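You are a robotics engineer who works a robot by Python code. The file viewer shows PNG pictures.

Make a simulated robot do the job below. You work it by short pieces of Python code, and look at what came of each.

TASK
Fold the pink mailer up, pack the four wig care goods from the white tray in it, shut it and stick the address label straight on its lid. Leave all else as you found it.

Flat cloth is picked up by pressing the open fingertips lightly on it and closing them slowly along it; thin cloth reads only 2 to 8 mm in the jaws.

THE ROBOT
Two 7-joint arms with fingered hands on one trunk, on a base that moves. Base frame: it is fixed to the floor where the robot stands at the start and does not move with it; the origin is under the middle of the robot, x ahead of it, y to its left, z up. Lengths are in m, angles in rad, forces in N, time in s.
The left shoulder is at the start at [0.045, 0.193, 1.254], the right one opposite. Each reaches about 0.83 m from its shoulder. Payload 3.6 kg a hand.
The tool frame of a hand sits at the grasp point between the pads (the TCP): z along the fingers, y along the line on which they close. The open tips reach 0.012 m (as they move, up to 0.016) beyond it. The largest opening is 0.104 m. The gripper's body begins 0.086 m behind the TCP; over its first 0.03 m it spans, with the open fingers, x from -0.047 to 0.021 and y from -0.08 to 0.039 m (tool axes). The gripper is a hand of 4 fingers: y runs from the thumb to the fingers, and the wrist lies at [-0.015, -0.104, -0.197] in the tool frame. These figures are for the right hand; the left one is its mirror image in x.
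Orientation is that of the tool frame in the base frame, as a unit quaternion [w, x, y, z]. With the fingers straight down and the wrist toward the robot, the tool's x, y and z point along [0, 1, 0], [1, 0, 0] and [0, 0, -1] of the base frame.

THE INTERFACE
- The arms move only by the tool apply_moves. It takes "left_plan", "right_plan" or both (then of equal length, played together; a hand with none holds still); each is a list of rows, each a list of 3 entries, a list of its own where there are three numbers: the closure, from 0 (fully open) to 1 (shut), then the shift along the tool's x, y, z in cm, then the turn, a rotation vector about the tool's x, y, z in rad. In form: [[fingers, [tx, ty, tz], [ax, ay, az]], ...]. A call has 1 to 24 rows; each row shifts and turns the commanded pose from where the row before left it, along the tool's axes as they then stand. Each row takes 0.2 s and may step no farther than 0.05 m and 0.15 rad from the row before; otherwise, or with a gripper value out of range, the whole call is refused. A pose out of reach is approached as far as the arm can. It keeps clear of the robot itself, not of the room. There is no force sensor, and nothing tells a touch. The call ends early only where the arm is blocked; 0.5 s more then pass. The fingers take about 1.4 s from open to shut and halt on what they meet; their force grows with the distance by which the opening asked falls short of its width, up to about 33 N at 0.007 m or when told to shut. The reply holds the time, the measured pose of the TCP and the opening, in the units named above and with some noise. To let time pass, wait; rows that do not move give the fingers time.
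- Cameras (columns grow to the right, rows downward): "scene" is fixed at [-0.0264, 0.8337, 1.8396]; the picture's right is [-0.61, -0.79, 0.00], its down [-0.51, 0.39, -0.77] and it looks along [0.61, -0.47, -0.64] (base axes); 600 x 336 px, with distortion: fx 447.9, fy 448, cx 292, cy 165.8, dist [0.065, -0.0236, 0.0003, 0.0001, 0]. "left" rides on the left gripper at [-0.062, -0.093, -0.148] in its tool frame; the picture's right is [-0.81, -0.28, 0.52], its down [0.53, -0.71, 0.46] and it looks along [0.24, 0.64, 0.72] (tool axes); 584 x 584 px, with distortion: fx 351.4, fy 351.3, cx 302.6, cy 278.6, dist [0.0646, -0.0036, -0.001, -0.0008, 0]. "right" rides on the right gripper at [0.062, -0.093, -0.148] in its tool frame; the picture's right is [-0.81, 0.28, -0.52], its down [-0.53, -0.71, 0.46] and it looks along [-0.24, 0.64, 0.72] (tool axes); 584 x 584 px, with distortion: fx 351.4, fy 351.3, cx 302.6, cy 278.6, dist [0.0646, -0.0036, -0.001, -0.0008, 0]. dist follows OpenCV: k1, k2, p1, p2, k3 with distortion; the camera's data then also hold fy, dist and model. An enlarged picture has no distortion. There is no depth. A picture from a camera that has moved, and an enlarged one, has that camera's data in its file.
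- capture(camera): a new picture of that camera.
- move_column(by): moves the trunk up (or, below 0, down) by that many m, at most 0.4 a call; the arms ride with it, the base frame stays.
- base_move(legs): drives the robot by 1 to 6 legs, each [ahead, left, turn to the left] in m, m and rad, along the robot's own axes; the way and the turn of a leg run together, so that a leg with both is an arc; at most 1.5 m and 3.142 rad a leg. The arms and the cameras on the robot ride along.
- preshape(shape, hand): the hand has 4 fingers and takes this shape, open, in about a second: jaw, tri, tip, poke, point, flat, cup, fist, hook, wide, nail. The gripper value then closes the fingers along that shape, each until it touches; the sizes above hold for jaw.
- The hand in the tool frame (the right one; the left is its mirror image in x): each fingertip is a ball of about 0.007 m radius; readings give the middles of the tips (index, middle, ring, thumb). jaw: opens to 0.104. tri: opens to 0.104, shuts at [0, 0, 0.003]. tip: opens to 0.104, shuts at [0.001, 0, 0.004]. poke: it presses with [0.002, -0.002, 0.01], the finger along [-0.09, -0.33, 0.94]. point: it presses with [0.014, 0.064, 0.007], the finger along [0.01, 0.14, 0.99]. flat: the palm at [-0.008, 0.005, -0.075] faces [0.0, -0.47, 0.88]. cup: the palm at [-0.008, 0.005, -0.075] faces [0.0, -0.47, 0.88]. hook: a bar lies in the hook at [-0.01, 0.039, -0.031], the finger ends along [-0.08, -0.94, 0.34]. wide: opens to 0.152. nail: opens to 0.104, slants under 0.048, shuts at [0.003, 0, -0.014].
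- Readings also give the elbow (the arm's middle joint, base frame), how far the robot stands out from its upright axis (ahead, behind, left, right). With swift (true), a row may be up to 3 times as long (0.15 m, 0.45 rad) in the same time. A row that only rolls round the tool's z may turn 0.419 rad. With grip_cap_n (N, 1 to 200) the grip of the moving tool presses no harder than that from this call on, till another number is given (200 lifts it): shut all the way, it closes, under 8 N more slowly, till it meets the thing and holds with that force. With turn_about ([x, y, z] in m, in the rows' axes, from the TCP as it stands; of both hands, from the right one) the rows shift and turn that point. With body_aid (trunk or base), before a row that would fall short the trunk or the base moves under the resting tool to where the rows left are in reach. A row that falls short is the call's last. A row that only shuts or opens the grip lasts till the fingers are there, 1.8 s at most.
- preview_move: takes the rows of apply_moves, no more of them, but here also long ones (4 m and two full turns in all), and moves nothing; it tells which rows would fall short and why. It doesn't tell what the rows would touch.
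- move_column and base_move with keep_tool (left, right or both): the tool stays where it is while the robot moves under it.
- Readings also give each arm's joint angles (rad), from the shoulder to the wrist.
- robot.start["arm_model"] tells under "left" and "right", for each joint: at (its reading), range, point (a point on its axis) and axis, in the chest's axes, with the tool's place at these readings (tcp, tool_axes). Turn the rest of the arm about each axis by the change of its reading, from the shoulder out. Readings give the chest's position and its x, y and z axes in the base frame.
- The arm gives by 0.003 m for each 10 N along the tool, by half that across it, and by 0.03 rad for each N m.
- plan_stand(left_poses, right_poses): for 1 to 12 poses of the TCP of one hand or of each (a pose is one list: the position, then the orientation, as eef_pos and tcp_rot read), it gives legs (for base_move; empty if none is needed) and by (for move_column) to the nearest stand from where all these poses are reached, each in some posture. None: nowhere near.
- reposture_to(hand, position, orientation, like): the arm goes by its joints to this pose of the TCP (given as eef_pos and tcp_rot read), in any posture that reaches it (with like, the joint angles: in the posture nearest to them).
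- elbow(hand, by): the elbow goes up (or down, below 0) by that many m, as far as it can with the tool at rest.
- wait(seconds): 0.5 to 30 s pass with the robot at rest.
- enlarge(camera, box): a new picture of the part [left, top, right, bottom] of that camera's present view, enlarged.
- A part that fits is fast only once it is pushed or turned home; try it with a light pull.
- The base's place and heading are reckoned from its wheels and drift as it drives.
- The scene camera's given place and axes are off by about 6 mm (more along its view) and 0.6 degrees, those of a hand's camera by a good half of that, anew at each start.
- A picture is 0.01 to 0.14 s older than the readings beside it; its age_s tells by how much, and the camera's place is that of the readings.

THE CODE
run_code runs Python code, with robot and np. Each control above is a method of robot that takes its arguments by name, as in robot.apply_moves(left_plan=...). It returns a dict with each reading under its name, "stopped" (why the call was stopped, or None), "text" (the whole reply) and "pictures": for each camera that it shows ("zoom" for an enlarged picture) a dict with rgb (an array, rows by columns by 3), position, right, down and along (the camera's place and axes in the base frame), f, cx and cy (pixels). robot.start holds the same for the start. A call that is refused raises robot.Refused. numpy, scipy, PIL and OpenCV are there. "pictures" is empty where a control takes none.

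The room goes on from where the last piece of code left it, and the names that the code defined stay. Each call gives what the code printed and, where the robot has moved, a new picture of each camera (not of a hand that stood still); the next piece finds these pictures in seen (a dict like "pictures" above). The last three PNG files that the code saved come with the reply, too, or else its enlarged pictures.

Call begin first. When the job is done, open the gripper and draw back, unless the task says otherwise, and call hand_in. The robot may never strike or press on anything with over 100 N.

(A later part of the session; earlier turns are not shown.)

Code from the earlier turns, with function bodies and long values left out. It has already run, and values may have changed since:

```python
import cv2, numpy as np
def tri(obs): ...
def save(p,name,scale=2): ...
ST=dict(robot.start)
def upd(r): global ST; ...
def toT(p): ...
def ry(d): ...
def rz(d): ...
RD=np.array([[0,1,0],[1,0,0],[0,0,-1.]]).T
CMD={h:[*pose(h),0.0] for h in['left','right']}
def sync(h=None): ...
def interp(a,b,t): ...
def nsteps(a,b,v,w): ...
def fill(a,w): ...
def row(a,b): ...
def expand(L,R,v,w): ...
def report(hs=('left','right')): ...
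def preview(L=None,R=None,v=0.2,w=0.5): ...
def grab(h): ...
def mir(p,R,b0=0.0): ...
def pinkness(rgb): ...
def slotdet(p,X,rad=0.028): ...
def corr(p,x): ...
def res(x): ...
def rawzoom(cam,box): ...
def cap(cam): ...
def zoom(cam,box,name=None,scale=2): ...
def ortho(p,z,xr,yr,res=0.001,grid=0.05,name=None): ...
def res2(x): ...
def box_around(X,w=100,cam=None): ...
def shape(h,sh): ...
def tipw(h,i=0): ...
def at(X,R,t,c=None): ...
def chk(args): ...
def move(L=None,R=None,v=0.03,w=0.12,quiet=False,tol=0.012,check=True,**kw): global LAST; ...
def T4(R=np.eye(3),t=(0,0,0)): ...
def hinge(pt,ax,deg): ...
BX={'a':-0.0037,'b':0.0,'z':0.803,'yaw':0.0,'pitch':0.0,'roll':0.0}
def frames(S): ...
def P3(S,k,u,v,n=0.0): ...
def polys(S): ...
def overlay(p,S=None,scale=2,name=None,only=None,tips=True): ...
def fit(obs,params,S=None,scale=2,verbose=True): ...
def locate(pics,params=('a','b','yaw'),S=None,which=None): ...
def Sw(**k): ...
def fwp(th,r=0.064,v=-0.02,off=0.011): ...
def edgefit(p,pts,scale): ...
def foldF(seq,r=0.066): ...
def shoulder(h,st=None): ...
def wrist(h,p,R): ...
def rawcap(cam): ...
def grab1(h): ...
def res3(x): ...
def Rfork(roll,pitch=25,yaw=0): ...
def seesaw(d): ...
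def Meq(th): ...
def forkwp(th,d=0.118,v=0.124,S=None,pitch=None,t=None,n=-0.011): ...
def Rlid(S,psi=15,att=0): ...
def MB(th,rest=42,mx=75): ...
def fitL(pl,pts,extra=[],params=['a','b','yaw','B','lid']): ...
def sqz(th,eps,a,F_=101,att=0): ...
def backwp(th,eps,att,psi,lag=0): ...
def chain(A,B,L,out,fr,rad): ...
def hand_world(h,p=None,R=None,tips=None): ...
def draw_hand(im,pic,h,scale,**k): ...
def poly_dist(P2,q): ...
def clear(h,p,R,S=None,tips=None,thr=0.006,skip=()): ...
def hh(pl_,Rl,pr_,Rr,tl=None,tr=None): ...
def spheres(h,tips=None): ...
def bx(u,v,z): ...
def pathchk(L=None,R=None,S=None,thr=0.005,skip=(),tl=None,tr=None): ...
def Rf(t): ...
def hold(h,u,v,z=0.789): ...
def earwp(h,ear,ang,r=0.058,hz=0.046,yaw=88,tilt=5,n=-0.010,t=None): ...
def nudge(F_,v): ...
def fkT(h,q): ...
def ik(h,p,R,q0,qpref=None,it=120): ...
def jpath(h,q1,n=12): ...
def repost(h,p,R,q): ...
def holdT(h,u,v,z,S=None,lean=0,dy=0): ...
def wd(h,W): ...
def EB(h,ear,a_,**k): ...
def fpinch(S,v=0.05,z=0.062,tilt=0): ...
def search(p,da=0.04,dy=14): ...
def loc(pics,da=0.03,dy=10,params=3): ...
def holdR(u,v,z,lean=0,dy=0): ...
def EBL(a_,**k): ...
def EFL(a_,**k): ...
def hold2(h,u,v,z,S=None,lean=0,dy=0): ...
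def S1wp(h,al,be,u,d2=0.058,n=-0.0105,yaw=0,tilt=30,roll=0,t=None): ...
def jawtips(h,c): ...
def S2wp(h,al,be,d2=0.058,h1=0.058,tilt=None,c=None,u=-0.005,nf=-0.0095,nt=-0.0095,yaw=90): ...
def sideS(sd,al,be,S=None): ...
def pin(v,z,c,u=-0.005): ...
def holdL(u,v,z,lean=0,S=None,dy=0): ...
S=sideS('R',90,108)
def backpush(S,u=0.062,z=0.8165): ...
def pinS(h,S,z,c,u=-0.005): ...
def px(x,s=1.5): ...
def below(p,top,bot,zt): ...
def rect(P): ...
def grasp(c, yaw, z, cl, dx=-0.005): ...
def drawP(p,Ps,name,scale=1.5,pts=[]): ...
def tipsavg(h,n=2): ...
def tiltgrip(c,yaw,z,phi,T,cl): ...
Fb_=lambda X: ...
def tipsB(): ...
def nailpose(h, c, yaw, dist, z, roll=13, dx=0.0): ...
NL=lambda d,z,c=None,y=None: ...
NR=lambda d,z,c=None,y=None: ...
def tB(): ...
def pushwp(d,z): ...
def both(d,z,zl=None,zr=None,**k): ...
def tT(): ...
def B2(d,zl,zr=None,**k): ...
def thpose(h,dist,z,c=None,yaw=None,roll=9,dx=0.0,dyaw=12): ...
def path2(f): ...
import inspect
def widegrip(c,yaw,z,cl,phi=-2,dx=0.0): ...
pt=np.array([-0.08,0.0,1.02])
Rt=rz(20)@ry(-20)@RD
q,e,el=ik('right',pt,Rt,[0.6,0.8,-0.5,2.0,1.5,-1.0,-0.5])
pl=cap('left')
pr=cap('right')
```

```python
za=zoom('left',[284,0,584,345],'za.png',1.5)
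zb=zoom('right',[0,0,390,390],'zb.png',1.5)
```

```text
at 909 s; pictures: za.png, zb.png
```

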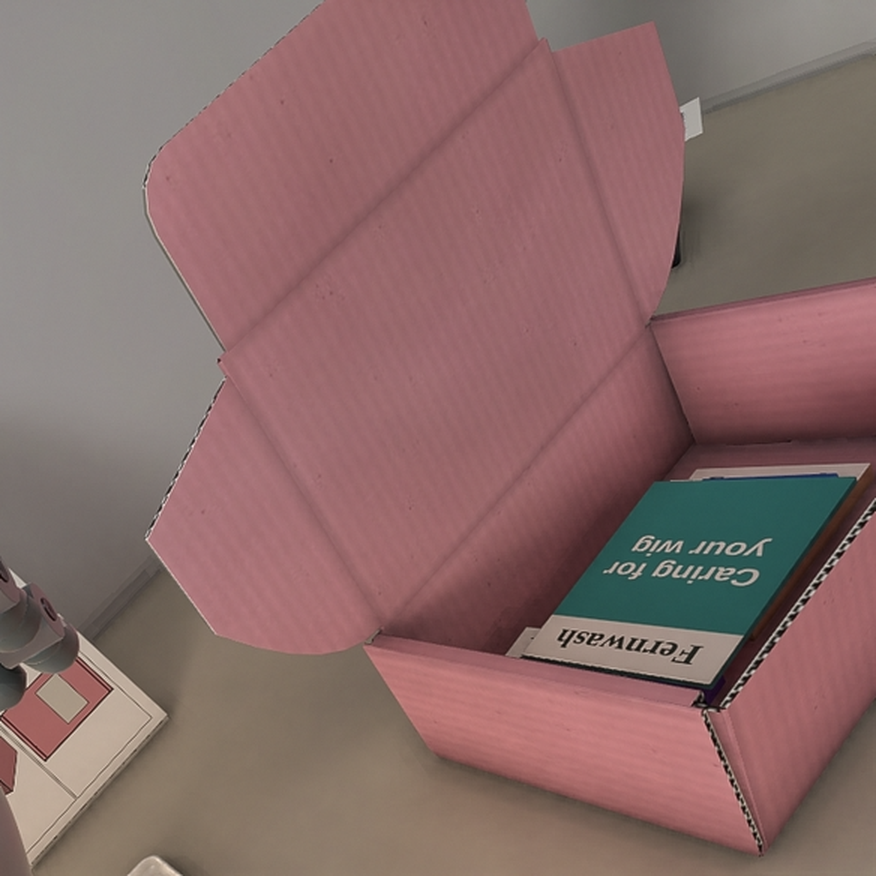

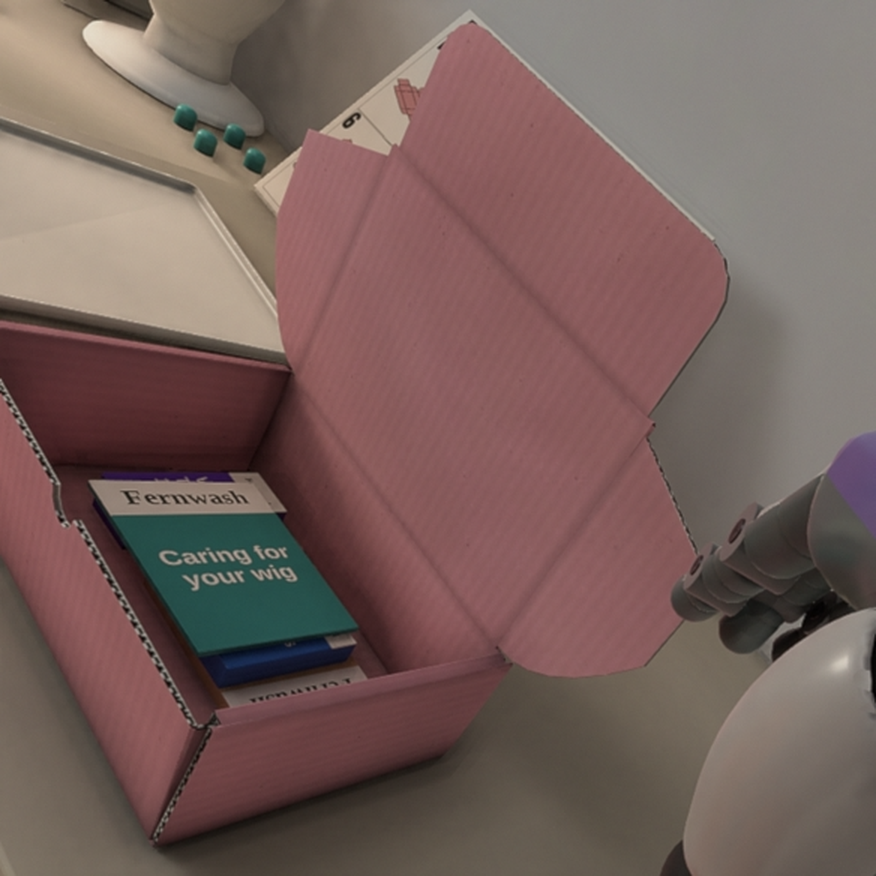

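```python
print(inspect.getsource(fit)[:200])
ob=[(za,'dL',(0.2795,0.185),(148,541)),(za,'dL',(0.2265,0.185),(217,634)),(za,'lid',(0.3115,0.114),(219,361)),(za,'lid',(0.3115,-0.114),(544,39)),(za,'dR',(0.2795,-0.185),(653,22)),
(za,'base',(-0.079,0.1255,-0.002),(763,855)),(za,'base',(0.079,0.1255,-0.002),(437,757)),(za,'base',(0.078,0.1255,0.080),(364,645)),(za,'F',(-0.1585,0.122,-0.0013),(720,708)),
(zb,'dL',(0.2795,0.185),(308,130)),(zb,'lid',(0.3115,0.114),(396,144)),(zb,'lid',(0.3115,-0.114),(655,425)),(zb,'dR',(0.2265,-0.185),(646,667)),
(zb,'base',(-0.079,-0.1255,-0.002),(156,843)),(zb,'base',(0.079,-0.1255,-0.002),(440,757)),(zb,'base',(0.078,-0.1255,0.080),(512,664)),(zb,'F',(-0.1585,-0.122,-0.0013),(205,727))]
S=dict(BX);fit(ob,['a','b','yaw','F','B','lid'],1.5,S) if 'S' in inspect.signature(fit).parameters else None
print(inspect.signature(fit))
for nm,A,B_ in [('lidL',(219,361),(396,144)),('lidR',(544,39),(655,425)),('dL',(148,541),(308,130))]:
    print(nm,tri([(za,px(A)),(zb,px(B_))]))
print(P3(S,'lid',0.3115,0.114),P3(S,'lid',0.3115,-0.114),P3(S,'dL',0.2795,0.185))
```

```text
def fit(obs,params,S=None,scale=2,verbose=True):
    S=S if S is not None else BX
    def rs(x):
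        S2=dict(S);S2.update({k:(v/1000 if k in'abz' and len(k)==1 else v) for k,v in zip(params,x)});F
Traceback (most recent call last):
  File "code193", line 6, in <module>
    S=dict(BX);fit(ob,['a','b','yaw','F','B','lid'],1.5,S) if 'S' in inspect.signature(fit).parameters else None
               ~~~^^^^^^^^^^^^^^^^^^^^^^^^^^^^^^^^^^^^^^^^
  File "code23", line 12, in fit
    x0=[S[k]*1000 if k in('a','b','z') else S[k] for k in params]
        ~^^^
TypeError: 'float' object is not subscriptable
at 909 s; pictures: none, as the robot has not moved
```

```python
S=dict(BX);fit(ob,['a','b','yaw','F','B','lid'],S,1.5)
for nm,A,B_ in [('lidL',(219,361),(396,144)),('lidR',(544,39),(655,425)),('dL',(148,541),(308,130))]:
    print(nm,tri([(za,px(A)),(zb,px(B_))]))
print(P3(S,'lid',0.3115,0.114),P3(S,'lid',0.3115,-0.114),P3(S,'dL',0.2795,0.185))
```

```text
{'a': np.float64(0.0132), 'b': np.float64(0.0931), 'yaw': np.float64(-1.0724), 'F': np.float64(87.534), 'B': np.float64(91.6223), 'lid': np.float64(-1.0956)} res mm [1.8 2.1 1.3 0.8 2.6 1.8 2.7 2.1 3.2 2.5 4.4 3.1 3.  2.3 2.1 3.  2.9]
lidL (array([0.0918, 0.2063, 1.0368]), [0.0018, 0.0018])
lidR (array([ 0.0867, -0.0236,  1.0366]), [0.0014, 0.0014])
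dL (array([0.0927, 0.278 , 1.0037]), [0.0014, 0.0014])
[0.0902 0.2057 1.0356] [ 0.0859 -0.0223  1.0356] [0.0918 0.2766 1.0036]
at 909 s; pictures: none, as the robot has not moved
```

```python
BX.update(S);BX['lid']=BX['lid']+0.0
def tuckS(al,ta):
    S=dict(BX);S['lid']=BX['lid']+al;S['tuck']=ta;return S
def tuckwp(al,ta,rho,c,r=0.060,v=0.0):
    S=tuckS(al,ta);R=rz(S['yaw'])@ry(-rho)@RD
    return at(P3(S,'tuck',0.3115+r,v,-0.0013),R,(0,0,0.0035),c)
TP=[(0,0,0),(4,6,14),(7,15,25),(9,30,40),(10,50,58),(10,70,72),(10,90,80),(10,105,86)]
for t in TP:
    w=tuckwp(*t,1.0);print(t,np.round(w[0],3),np.round(wrist('right',w[0],w[1]),2),round(np.linalg.norm(wrist('right',w[0],w[1])-shoulder('right')),3),clear('right',w[0],w[1],tuckS(*t[:2]),jawtips('right',0.97),thr=0.008))
w0=tuckwp(0,0,0,0.55)
A0=[(np.array([-0.03,0.0,1.15]),w0[1],0.55),(w0[0]+np.array([0,0,0.05]),w0[1],0.55)]
pathchk(R=A0,tr=jawtips('right',0.3))
print(preview(R=A0+[w0]+[tuckwp(*t,1.0) for t in TP[1:]])[:400])
move(R=A0,v=0.04)
move(R=[w0],v=0.02)
pl=cap('left');pr=cap('right');overlay(pr,BX,1.5,'r.png',only=['lid','tuck']);save(pl,'l.png',1.5)
```

```text
(0, 0, 0) [0.089 0.092 1.099] [-0.02  0.08  1.3 ] 0.519 ['tuck/f1_7 -0', 'tuck/f0_7 -0']
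(4, 6, 14) [0.067 0.092 1.098] [-0.08  0.08  1.26] 0.452 ['tuck/f0_7 -0', 'tuck/f1_7 -0']
(7, 15, 25) [0.046 0.092 1.093] [-0.13  0.08  1.23] 0.402 ['tuck/f0_7 -0', 'tuck/f1_7 -0']
(9, 30, 40) [0.025 0.093 1.083] [-0.18  0.08  1.17] 0.354 ['tuck/f0_7 -0', 'tuck/f1_7 -0']
(10, 50, 58) [0.007 0.093 1.066] [-0.22  0.08  1.08] 0.337 ['tuck/f1_7 -0', 'tuck/f0_7 -0']
(10, 70, 72) [-0.001  0.093  1.045] [-0.22  0.08  1.01] 0.36 ['tuck/f1_7 -0', 'tuck/f0_7 -0']
(10, 90, 80) [-0.001  0.093  1.024] [-0.21  0.08  0.96] 0.39 ['tuck/f1_7 -1', 'tuck/f0_7 -1']
(10, 105, 86) [0.003 0.093 1.009] [-0.2   0.08  0.92] 0.42 ['tuck/f1_7 -2', 'tuck/t_8 -1']
clear: {} hands f0_0-cam 282
every row is in reach
right fingertips at the last pose, as now bent (base frame): [[0.675, 0.096, 1.066], [0.682, 0.081, 1.067], [0.684, 0.065, 1.067], [0.668, 0.088, 0.95]]
right p [0.0878 0.0924 1.1506] err mm [-1.   0.7  1.5] rot err [-0.4  0.2 -0.2] w 0.0452 q [ 2.24  0.17 -1.19  1.14  1.02 -1.64  0.89]
right p [0.0892 0.0917 1.1007] err mm [0.4 0.1 1.6] rot err [-0.4 -0.  -0.1] w 0.0452 q [ 2.14  0.21 -1.21  1.25  0.96 -1.6   0.95]
at 912 s; pictures: scene, right, r.png, l.png
```

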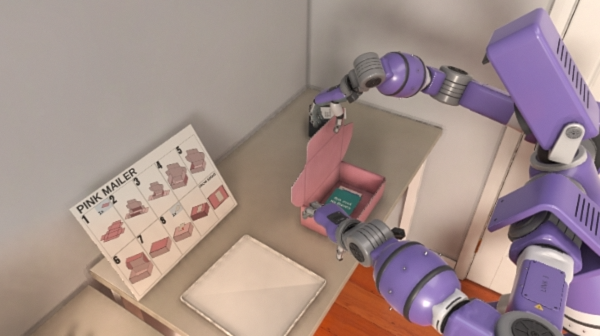

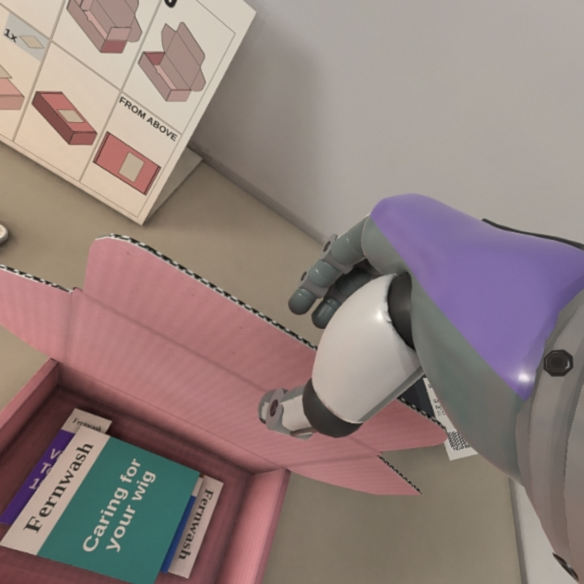

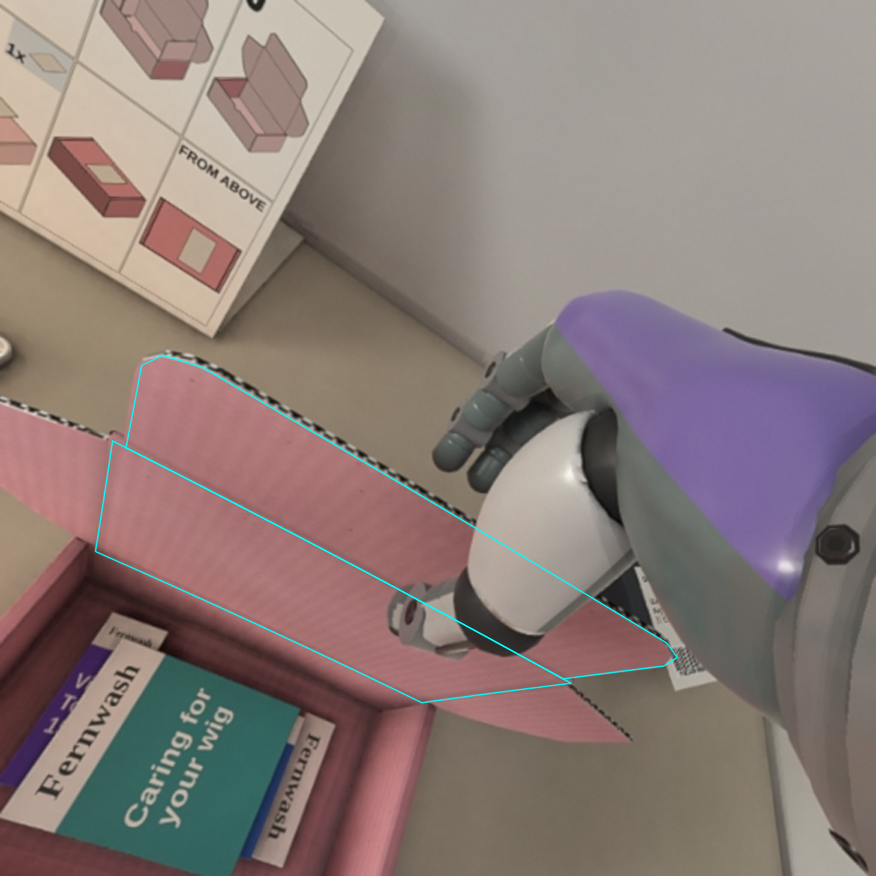

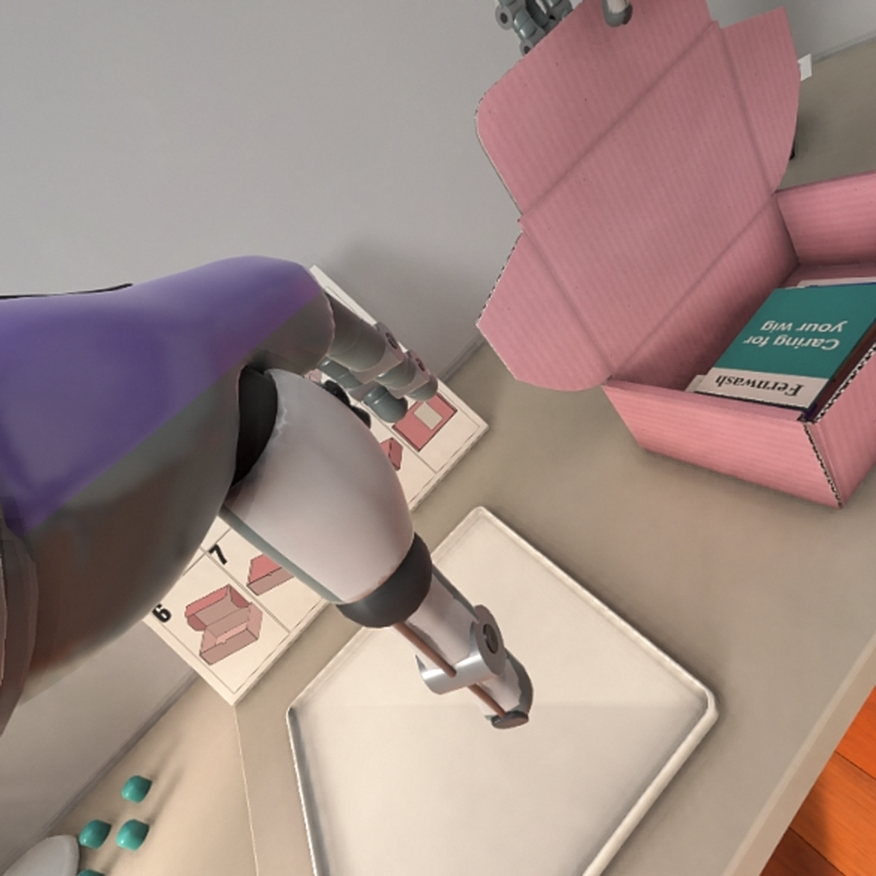

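```python
shape('right','tri')
move(R=[(tuckwp(0,0,0,0.6)[0]+np.array([0,0,-0.001]),None,0.6)],quiet=True)
move(R=[(None,None,1.0)],grip_cap_n=22)
print(tipsavg('right',1))
move(R=[tuckwp(*t,1.0) for t in TP[1:4]],v=0.012,w=0.08,grip_cap_n=22)
pl=cap('left');overlay(pl,tuckS(9,30),1.5,'l.png',only=['lid','tuck','base']);None
```

```text
right p [0.0884 0.0924 1.0975] err mm [-0.4  0.7 -0.6] rot err [-0.3  0.1 -0.1] w 0.0002 q [ 2.14  0.21 -1.22  1.25  0.96 -1.59  0.95]
[[ 0.0082  0.0027  0.0035]
 [-0.0069  0.0033  0.0024]
 [-0.0247 -0.0064 -0.0617]
 [-0.0005 -0.0085  0.0031]]
right p [0.0237 0.092  1.0866] err mm [-1.  -0.9  3.4] rot err [ 0.2 -0.3 -0.3] w 0.0002 q [ 2.    0.44 -1.47  2.09  0.2  -1.68  1.51]
at 919 s; pictures: scene, right, l.png
```

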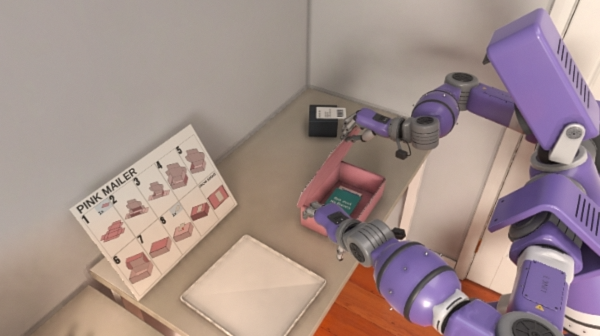

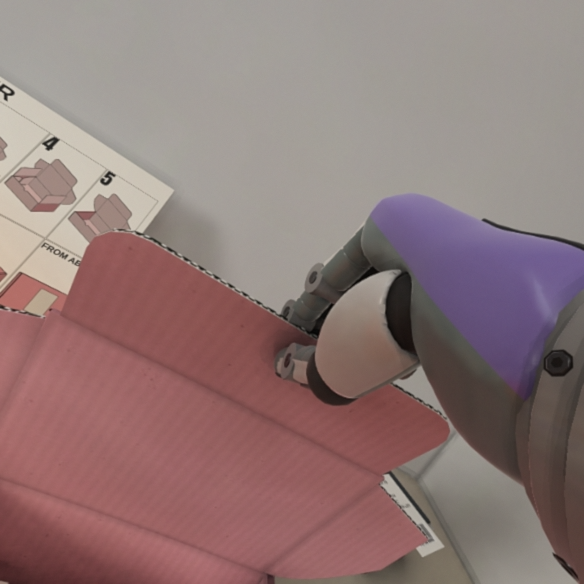

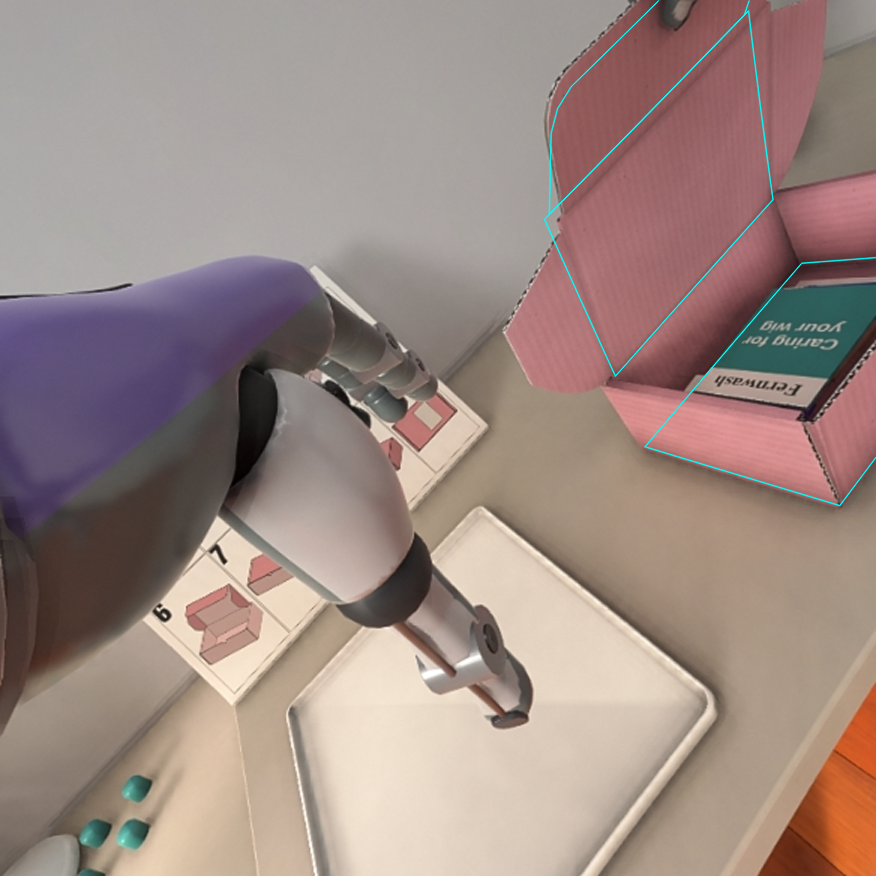

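```python
move(R=[tuckwp(8,50,56,1.0),tuckwp(8,70,70,1.0)],v=0.012,w=0.08,grip_cap_n=22)
print(tipsavg('right',1))
pl=cap('left');overlay(pl,tuckS(8,70),1.5,'l.png',only=['lid','tuck','base']);None
```

```text
right p [0.0029 0.0927 1.0523] err mm [-2.  -0.5  4. ] rot err [ 0.4 -0.7 -0.1] w 0.0002 q [ 1.84  0.41 -1.84  2.08 -0.64 -1.81  1.72]
[[ 0.0095  0.0048  0.0042]
 [-0.012   0.0046  0.0026]
 [-0.0261 -0.0039 -0.0655]
 [ 0.0003 -0.0092  0.0015]]
at 922 s; pictures: scene, right, l.png
```

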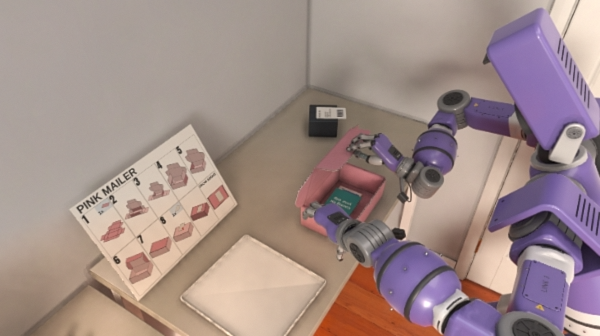

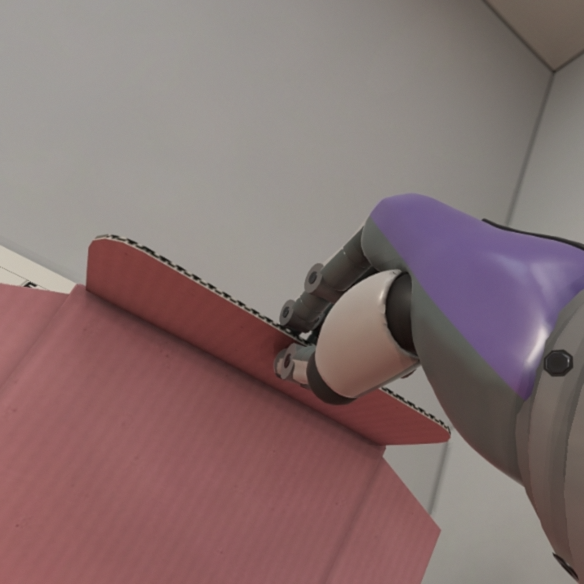

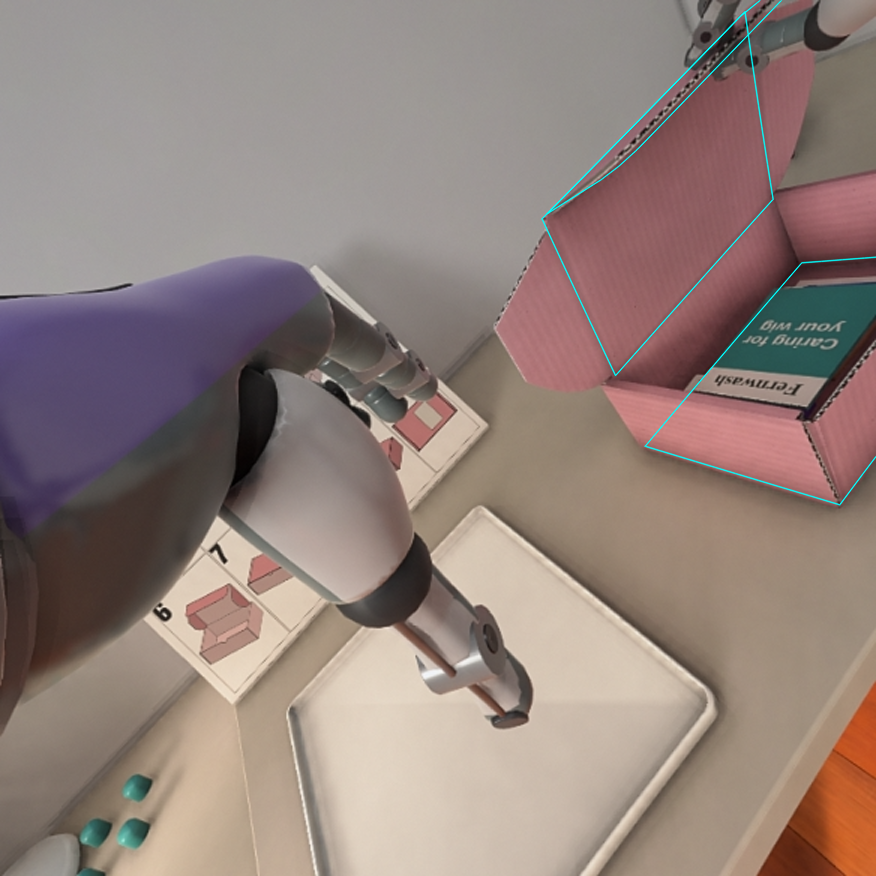

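```python
print(toT(ST['right_elbow']))
move(R=[tuckwp(8,90,78,1.0),tuckwp(8,106,83,1.0)],v=0.012,w=0.08,grip_cap_n=16)
print(tipsavg('right',1))
pl=cap('left');overlay(pl,tuckS(8,106),1.5,'l.png',only=['lid','tuck','base']);None
```

```text
[-0.1981 -0.1961  1.0855]
right p [0.0063 0.094  1.0166] err mm [-1.9  0.8  6. ] rot err [ 0.5 -1.2  0.1] w 0.0002 q [ 1.66  0.38 -1.88  1.84 -1.03 -1.78  1.82]
[[ 0.006   0.0043  0.0039]
 [-0.0087  0.0064  0.0042]
 [-0.0261 -0.0039 -0.0655]
 [-0.0013 -0.0077  0.0023]]
at 924 s; pictures: scene, right, l.png
```

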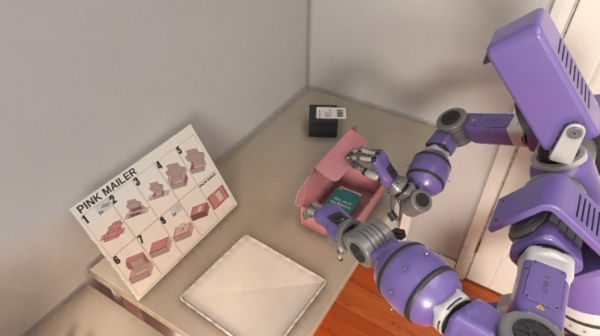

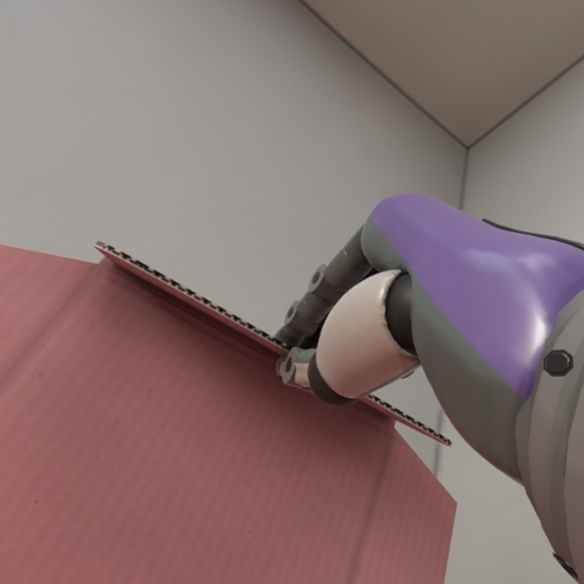

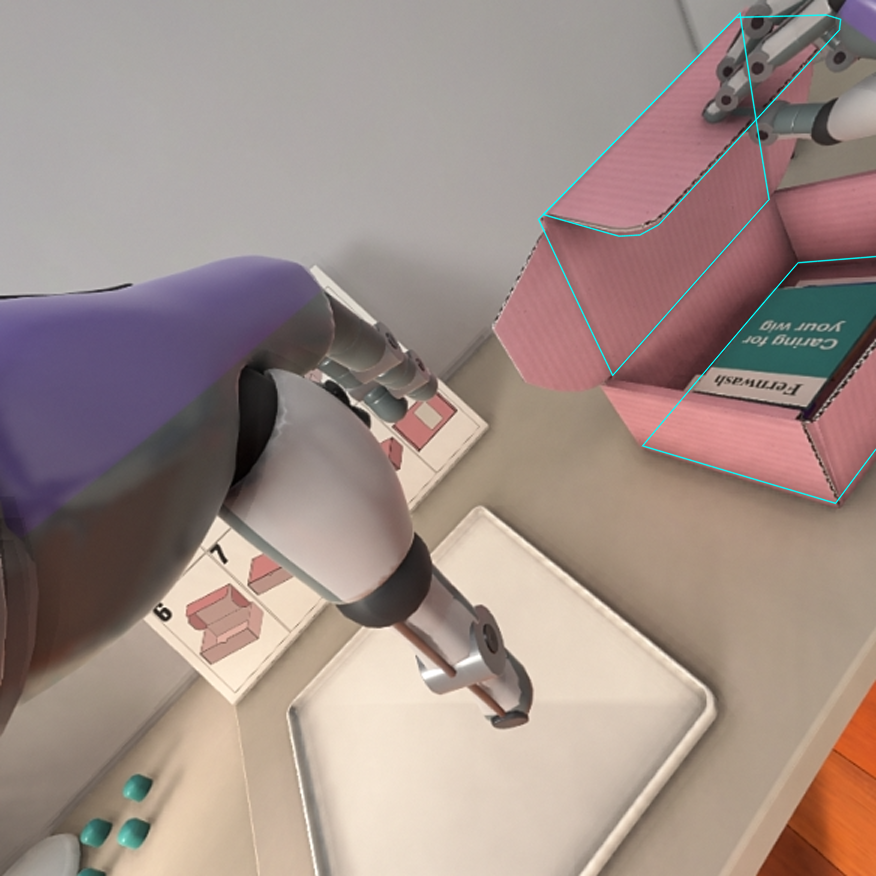

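```python
move(R=[tuckwp(4,82,74,1.0),tuckwp(1,66,64,1.0)],v=0.015,w=0.08,grip_cap_n=10)
move(R=[(None,None,0.55)],quiet=True)
p,R,c=CMD['right']
move(R=[(p-R[:,2]*0.06,R,0.55)],v=0.02)
pl=cap('left');overlay(pl,tuckS(0,64),1.5,'l.png',only=['lid','tuck','base','dL']);None
```

```text
right p [0.0285 0.0936 1.0628] err mm [1.2 0.8 1.6] rot err [ 0.1 -0.2 -0.5] w 0.0002 q [ 1.72  0.44 -1.58  2.06 -0.55 -1.65  1.55]
right p [-0.0268  0.0939  1.0873] err mm [-0.2  0.1 -0.2] rot err [ 0.1 -0.2 -0.2] w 0.0455 q [ 1.74  0.42 -1.59  2.26 -0.55 -1.83  1.44]
at 928 s; pictures: scene, right, l.png
```

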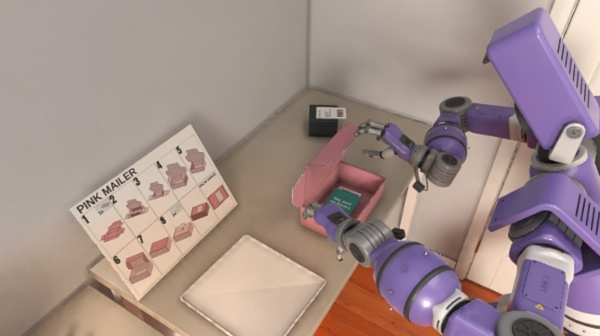

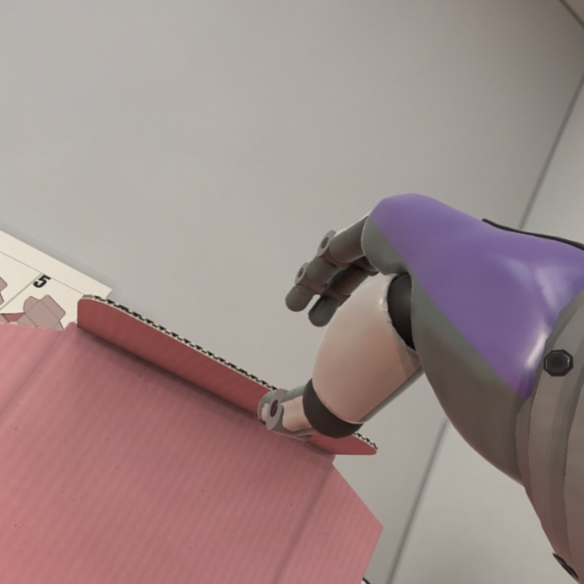

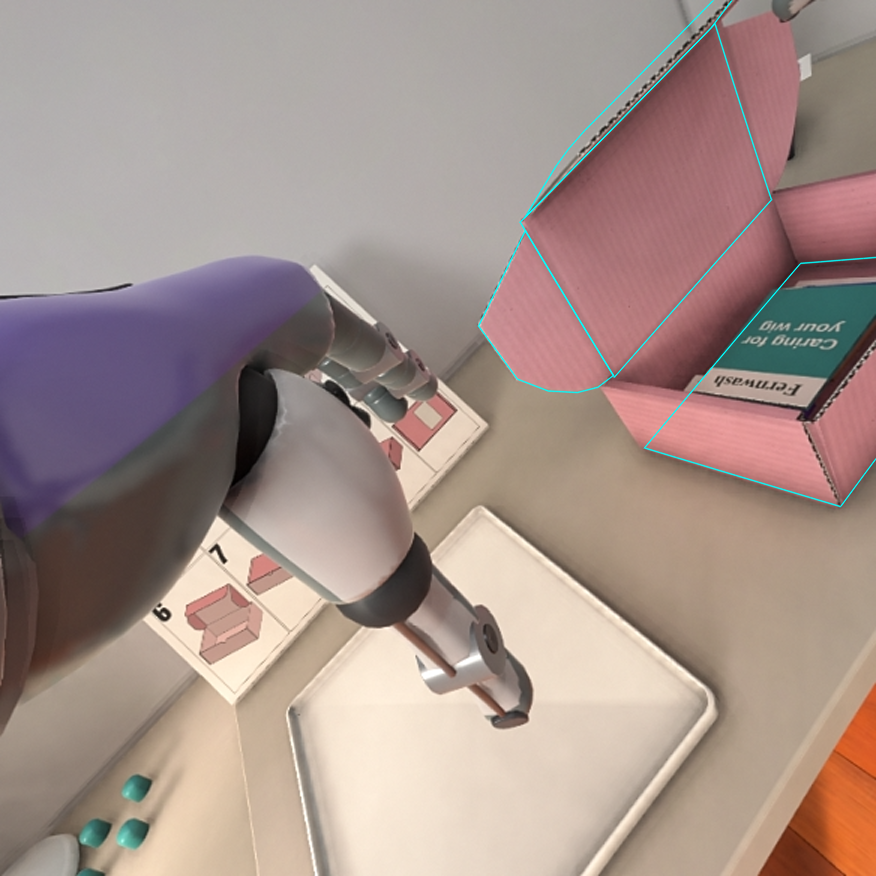

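```python
BX['tuck']=70
def lidS(beta,th,ta=70,S0=None):
    S=dict(S0 or BX);S['lid']=(90-S['B'])+beta;S['dL']=th;S['dR']=th;S['tuck']=ta;return S
def Rflap(h,psi,kap=0,yaw=None):
    sg=1 if h=='left' else -1;a=np.radians(psi)
    z=np.array([np.sin(a),-sg*np.cos(a),0]);y=np.array([np.cos(a),sg*np.sin(a),0])
    R=np.stack([np.cross(y,z),y,z],1)
    return rz(BX['yaw'] if yaw is None else yaw)@R@ry(sg*kap)
def flapwp(h,beta,th,psi,c,kap=5,h0=0.103,r=0.055,back=0.0):
    sg=1 if h=='left' else -1;S=lidS(beta,th)
    R=Rflap(h,psi,kap)
    return at(P3(S,'dL' if sg>0 else 'dR',0.1585+h0,sg*(0.114+r),-0.0013),R,(0,-0.002,0.0035+back),c)
def tritips(h,c=0.97):
    y=0.059-0.054*c;T=np.array([[0.008,y,0.0035],[-0.009,y,0.003],[-0.026,-0.004,-0.065],[0,-y-0.002,0.0025]])
    if h=='left': T[:,0]*=-1
    return T
print(Rflap('right',0,10)[:,2],Rflap('left',0,10)[:,2])
FP=[(0.5,0,0),(3,10,14),(3,25,28),(3,45,44),(3,70,57),(3,99,66),(15,99,66),(30,99,66),(42,99,66),(48,99,66)]
for t in FP:
    wl=flapwp('left',*t,1.0);wr=flapwp('right',*t,1.0);S=lidS(*t[:2])
    W_=wrist('right',wr[0],wr[1])
    print(t,np.round(wr[0],3),np.round(W_,2),round(np.linalg.norm(W_-shoulder('right')),3),clear('right',wr[0],wr[1],S,tritips('right'),thr=0.012),hh(wl[0],wl[1],wr[0],wr[1],tritips('left'),tritips('right')))
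```

```text
[ 0.0184  0.9846 -0.1736] [-0.0184 -0.9846 -0.1736]
(0.5, 0, 0) [ 0.089 -0.081  0.986] [-0.02 -0.28  0.99] 0.528 ['dR/t_8 -3', 'dR/f1_7 -0'] f0_7-f0_7 322
(3, 10, 14) [ 0.074 -0.08   0.985] [-0.08 -0.24  0.99] 0.466 ['dR/t_8 -3', 'dR/f1_7 -1'] t_8-t_8 320
(3, 25, 28) [ 0.059 -0.076  0.985] [-0.13 -0.2   0.99] 0.41 ['dR/t_8 -3', 'dR/f1_7 -1'] t_8-t_8 308
(3, 45, 44) [ 0.042 -0.065  0.984] [-0.17 -0.13  0.99] 0.361 ['dR/t_8 -3', 'dR/f1_7 -0'] t_8-t_8 284
(3, 70, 57) [ 0.028 -0.045  0.983] [-0.19 -0.06  0.99] 0.342 ['dR/t_8 -3', 'dR/f0_7 -0'] wrist-wrist 215
(3, 99, 66) [ 0.025 -0.017  0.983] [-0.2   0.    0.99] 0.352 ['dR/t_8 -4', 'dR/t_7 -3'] wrist-wrist 90
(15, 99, 66) [ 0.006 -0.017  0.968] [-0.22  0.    0.97] 0.345 ['dR/t_8 -4', 'dR/t_7 -3'] wrist-wrist 90
(30, 99, 66) [-0.014 -0.016  0.945] [-0.24  0.    0.95] 0.344 ['dR/t_8 -4', 'dR/t_7 -3'] wrist-wrist 90
(42, 99, 66) [-0.024 -0.016  0.923] [-0.25  0.    0.93] 0.351 ['oR/f2_5 9', 'sR/f2_5 8', 'dR/t_6 -4', 'dR/t_8 -4'] wrist-wrist 90
(48, 99, 66) [-0.028 -0.016  0.911] [-0.25  0.    0.91] 0.357 ['F/f2_5 4', 'F/f2_6 7', 'eFR/f2_5 3', 'eFR/f2_6 8', 'oR/f2_5 -1', 'oR/f2_4 6', 'sR/f2_5 1', 'sR/f2_4 8', 'iR/f2_5 7', 'iR/f1_7 11', 'dR/t_6 -4', 'dR/t_8 -4'] wrist-wrist 90
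at 928 s; pictures: none, as the robot has not moved
```

```python
shape('left','tri')
gl=flapwp('left',0.5,0,0,0.5);gr=flapwp('right',0.5,0,0,0.5)
bl=flapwp('left',0.5,0,0,0.5,back=0.06);br=flapwp('right',0.5,0,0,0.5,back=0.06)
ml=(np.array([0.0,0.36,1.02]),Rflap('left',25,25),0.5);mr=(np.array([-0.05,-0.13,1.04]),Rflap('right',45,20),0.5)
pathchk(L=[ml,bl],R=[mr,br],tl=tritips('left',0.4),tr=tritips('right',0.4),thr=0.02)
print(preview(L=[ml,bl,gl],R=[mr,br,gr])[:300])
move(L=[ml],R=[mr],v=0.04);print(toT(ST['left_elbow']),toT(ST['right_elbow']))
```

```text
clear: {} hands f0_3-cam 238
right hand would fall short: row 2, 3 (row 2: joint 4 at its end (1 is at the shoulder); short by 0.034 m and 0.209 rad; another posture of the arm reaches the last pose; with body_aid the robot looks for a place from which the rows are in reach)
left fingertips at the last pose, as now bent (base f
chunk 0 of 12 right hand would fall short: row 7, 8, 9, 10, 11, 12 (row 7: joint 4 at its end (1 is at the shoulder); short by 0.015 m and 0.087 rad; another posture of the arm reaches the last pose; with body_aid the robot looks for a place from which the rows are in reach)
left fingertips at the last pose, as now bent (base frame): [[0.615, 0.373, 1.026], [0.611, 0.379, 1.01], [0.524, 0.373, 1.019], [0.528, 0.293, 1.019]]
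right fingertips at the last pose, as now bent (base frame): [[0.73, -0.146, 1.046], [0.727, -0.152, 1.03], [0.667, -0.192, 1.036], [0.672, -0.123, 1.039]]
Traceback (most recent call last):
  File "code201", line 7, in <module>
    move(L=[ml],R=[mr],v=0.04);print(toT(ST['left_elbow']),toT(ST['right_elbow']))
    ~~~~^^^^^^^^^^^^^^^^^^^^^^
  File "code18", line 15, in move
    print('chunk',s,'of',n,t);raise RuntimeError('preview short')
                              ^^^^^^^^^^^^^^^^^^^^^^^^^^^^^^^^^^^
RuntimeError: preview short
at 929 s; pictures: scene
```

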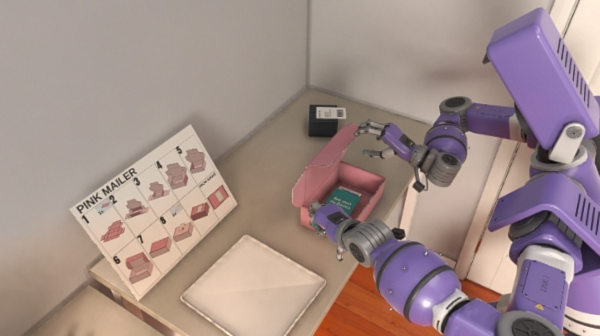

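```python
R0=CMD['right'][1]
m1=(np.array([-0.03,-0.02,1.04]),rz(10)@ry(-70)@RD,0.5);m2=(np.array([0.02,-0.14,1.0]),Rflap('right',35,15),0.5)
wd('right',[m1,m2,br])
pathchk(L=[ml,ml,bl],R=[m1,m2,br],tl=tritips('left',0.4),tr=tritips('right',0.4),thr=0.02)
print(preview(L=[ml,ml,bl,gl],R=[m1,m2,br,gr])[:300])
move(L=[ml,ml],R=[m1,m2],v=0.04);print(toT(ST['left_elbow']),toT(ST['right_elbow']))
```

```text
right wrist/dist ['[-0.24 -0.07  1.01] 0.286', '[-0.18 -0.24  1.04] 0.358', '[-0.02 -0.34  0.99] 0.548']
clear: {} hands f0_3-cam 238
every row is in reach
left fingertips at the last pose, as now bent (base frame): [[0.748, 0.298, 0.994], [0.749, 0.299, 0.976], [0.667, 0.33, 0.965], [0.637, 0.259, 0.985]]
right fingertips at the last pose, as now bent (base frame): [[0.839, -0.029, 0.994], [0.839, -0.031, 0.977], [0.825, -0.101, 
left p [-0.0008  0.3612  1.0194] err mm [-0.8  1.2 -0.6] rot err [ 0.  -0.1  0.1] w 0.0506 q [ 0.94  1.45 -0.59  1.98  1.34 -0.25  1.36]
right p [ 0.0206 -0.1412  0.9998] err mm [ 0.6 -1.2 -0.2] rot err [0.1 0.3 0.1] w 0.0509 q [ 1.35  1.36 -1.18  2.07 -0.23 -0.42  3.03]
[-0.4392  0.5947  1.1205] [-0.4071 -0.3966  1.1056]
at 935 s; pictures: scene, right, left
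```

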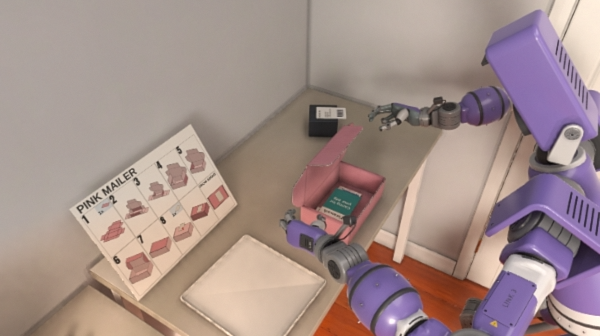

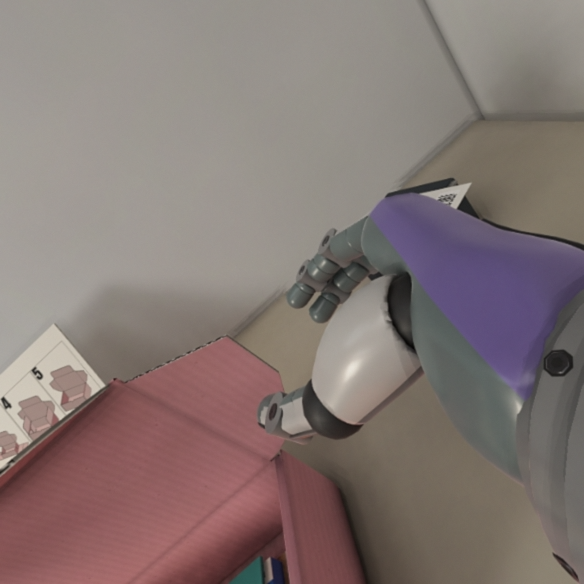

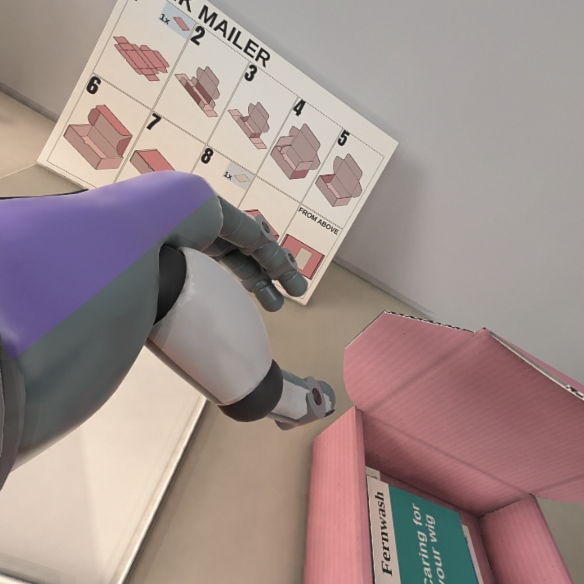

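```python
FP=[(0.5,0,0),(3,10,14),(3,25,28),(3,45,45),(3,70,60),(3,99,70),(15,99,70),(28,99,70),(39,99,70)]
for q0 in ([0.9,0.6,0.0,1.2,1.2,-0.9,1.0],[1.0,1.0,-0.6,1.2,1.2,-0.9,1.5],[0.5,0.5,0.5,1.2,1.5,-0.9,0.5]):
    q=np.array(q0);print('start',q0)
    for w in [br]+[flapwp('right',*t,1.0) for t in FP]:
        q,e,el=ik('right',w[0],w[1],q);print('  ',np.round(q,2),round(e,4),np.round(el,2))
```

```text
start [0.9, 0.6, 0.0, 1.2, 1.2, -0.9, 1.0]
   [ 1.16  0.43  0.16  1.07  1.66 -1.27  0.22] 0.0 [-0.29 -0.23  0.95]
   [ 1.1   0.34  0.11  1.22  1.59 -1.17  0.3 ] 0.0 [-0.3  -0.21  0.93]
   [ 0.88  0.27  0.17  1.59  1.34 -0.96  0.55] 0.0 [-0.35 -0.19  0.89]
   [ 0.74  0.1   0.24  1.86  0.95 -0.86  0.77] 0.0 [-0.38 -0.14  0.86]
   [ 0.64 -0.25  0.27  2.07  0.47 -0.8   0.86] 0.0 [-0.42 -0.03  0.86]
   [ 0.51 -0.39  0.07  2.14 -0.16 -0.59  1.26] 0.0034 [-0.45  0.02  0.87]
   [ 0.48 -0.39 -0.15  2.07 -0.89 -0.61  1.91] 0.0007 [-0.46  0.02  0.87]
   [ 0.39 -0.39 -0.17  2.1  -0.93 -0.57  1.95] 0.0 [-0.49  0.02  0.87]
   [ 0.31 -0.39 -0.17  2.11 -1.   -0.5   2.04] 0.0 [-0.51  0.02  0.87]
   [ 0.25 -0.39 -0.17  2.09 -1.08 -0.44  2.14] 0.0 [-0.53  0.02  0.87]
start [1.0, 1.0, -0.6, 1.2, 1.2, -0.9, 1.5]
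   [ 1.15  0.55 -0.04  1.07  1.87 -1.15  0.19] 0.0 [-0.3  -0.26  0.96]
   [ 1.1   0.48 -0.1   1.22  1.8  -1.02  0.28] 0.0 [-0.3  -0.24  0.94]
   [ 0.87  0.48 -0.04  1.59  1.51 -0.74  0.59] 0.0 [-0.36 -0.24  0.91]
   [ 0.71  0.26  0.1   1.86  0.97 -0.72  0.92] 0.0 [-0.39 -0.18  0.87]
   [ 0.61 -0.14  0.19  2.07  0.41 -0.74  1.02] 0.0 [-0.42 -0.06  0.85]
   [ 0.51 -0.39  0.07  2.14 -0.17 -0.59  1.26] 0.0021 [-0.45  0.02  0.87]
   [ 0.48 -0.39 -0.15  2.07 -0.89 -0.61  1.91] 0.0007 [-0.46  0.02  0.87]
   [ 0.39 -0.39 -0.17  2.1  -0.93 -0.57  1.95] 0.0 [-0.49  0.02  0.87]
   [ 0.31 -0.39 -0.17  2.11 -1.   -0.5   2.04] 0.0 [-0.51  0.02  0.87]
   [ 0.25 -0.39 -0.17  2.09 -1.08 -0.44  2.14] 0.0 [-0.53  0.02  0.87]
start [0.5, 0.5, 0.5, 1.2, 1.5, -0.9, 0.5]
   [ 1.17  0.4   0.21  1.07  1.61 -1.3   0.22] 0.0 [-0.29 -0.23  0.95]
   [ 1.1   0.31  0.16  1.22  1.54 -1.21  0.3 ] 0.0 [-0.29 -0.2   0.93]
   [ 0.89  0.23  0.22  1.59  1.3  -1.01  0.53] 0.0 [-0.34 -0.18  0.89]
   [ 0.75  0.05  0.27  1.86  0.94 -0.9   0.73] 0.0 [-0.38 -0.12  0.86]
   [ 0.65 -0.29  0.3   2.07  0.48 -0.81  0.81] 0.0 [-0.41 -0.02  0.86]
   [ 0.51 -0.39  0.07  2.14 -0.16 -0.59  1.26] 0.0037 [-0.45  0.02  0.87]
   [ 0.48 -0.39 -0.15  2.07 -0.89 -0.61  1.91] 0.0007 [-0.46  0.02  0.87]
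   [ 0.39 -0.39 -0.17  2.1  -0.93 -0.57  1.95] 0.0 [-0.49  0.02  0.87]
   [ 0.31 -0.39 -0.17  2.11 -1.   -0.5   2.04] 0.0 [-0.51  0.02  0.87]
   [ 0.25 -0.39 -0.17  2.09 -1.08 -0.44  2.14] 0.0 [-0.53  0.02  0.87]
at 935 s; pictures: none, as the robot has not moved
```

```python
move(L=[bl],R=[br],v=0.025,w=0.06);print(toT(ST['left_elbow']),toT(ST['right_elbow']))
WL=[gl]+[flapwp('left',*t,1.0) for t in FP[1:]];WR=[gr]+[flapwp('right',*t,1.0) for t in FP[1:]]
print(preview(L=WL,R=WR)[:500])
pl=cap('left');pr=cap('right')
overlay(pl,BX,1.5,'l.png',only=['lid','tuck','dL']);overlay(pr,BX,1.5,'r.png',only=['lid','tuck','dR']);None
```

```text
left p [0.0953 0.3258 0.9905] err mm [-0.9  2.  -0.6] rot err [-0.1  0.1 -0.2] w 0.0506 q [ 1.29  0.68 -0.44  0.93  2.25 -1.06  0.03]
right p [ 0.0875 -0.1407  0.9921] err mm [-0.  -0.1  1. ] rot err [0.2 0.1 0.2] w 0.0509 q [ 1.5   0.92 -1.14  1.05 -0.18  0.83  2.88]
[-0.2906  0.4725  1.0038] [-0.3036 -0.3309  1.0572]
every row is in reach
left fingertips at the last pose, as now bent (base frame): [[0.613, 0.217, 0.936], [0.611, 0.217, 0.919], [0.551, 0.178, 0.908], [0.611, 0.15, 0.928]]
right fingertips at the last pose, as now bent (base frame): [[0.71, -0.045, 0.937], [0.708, -0.046, 0.919], [0.636, -0.055, 0.909], [0.666, 0.004, 0.928]]
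at 938 s; pictures: scene, right, left, l.png, r.png
```

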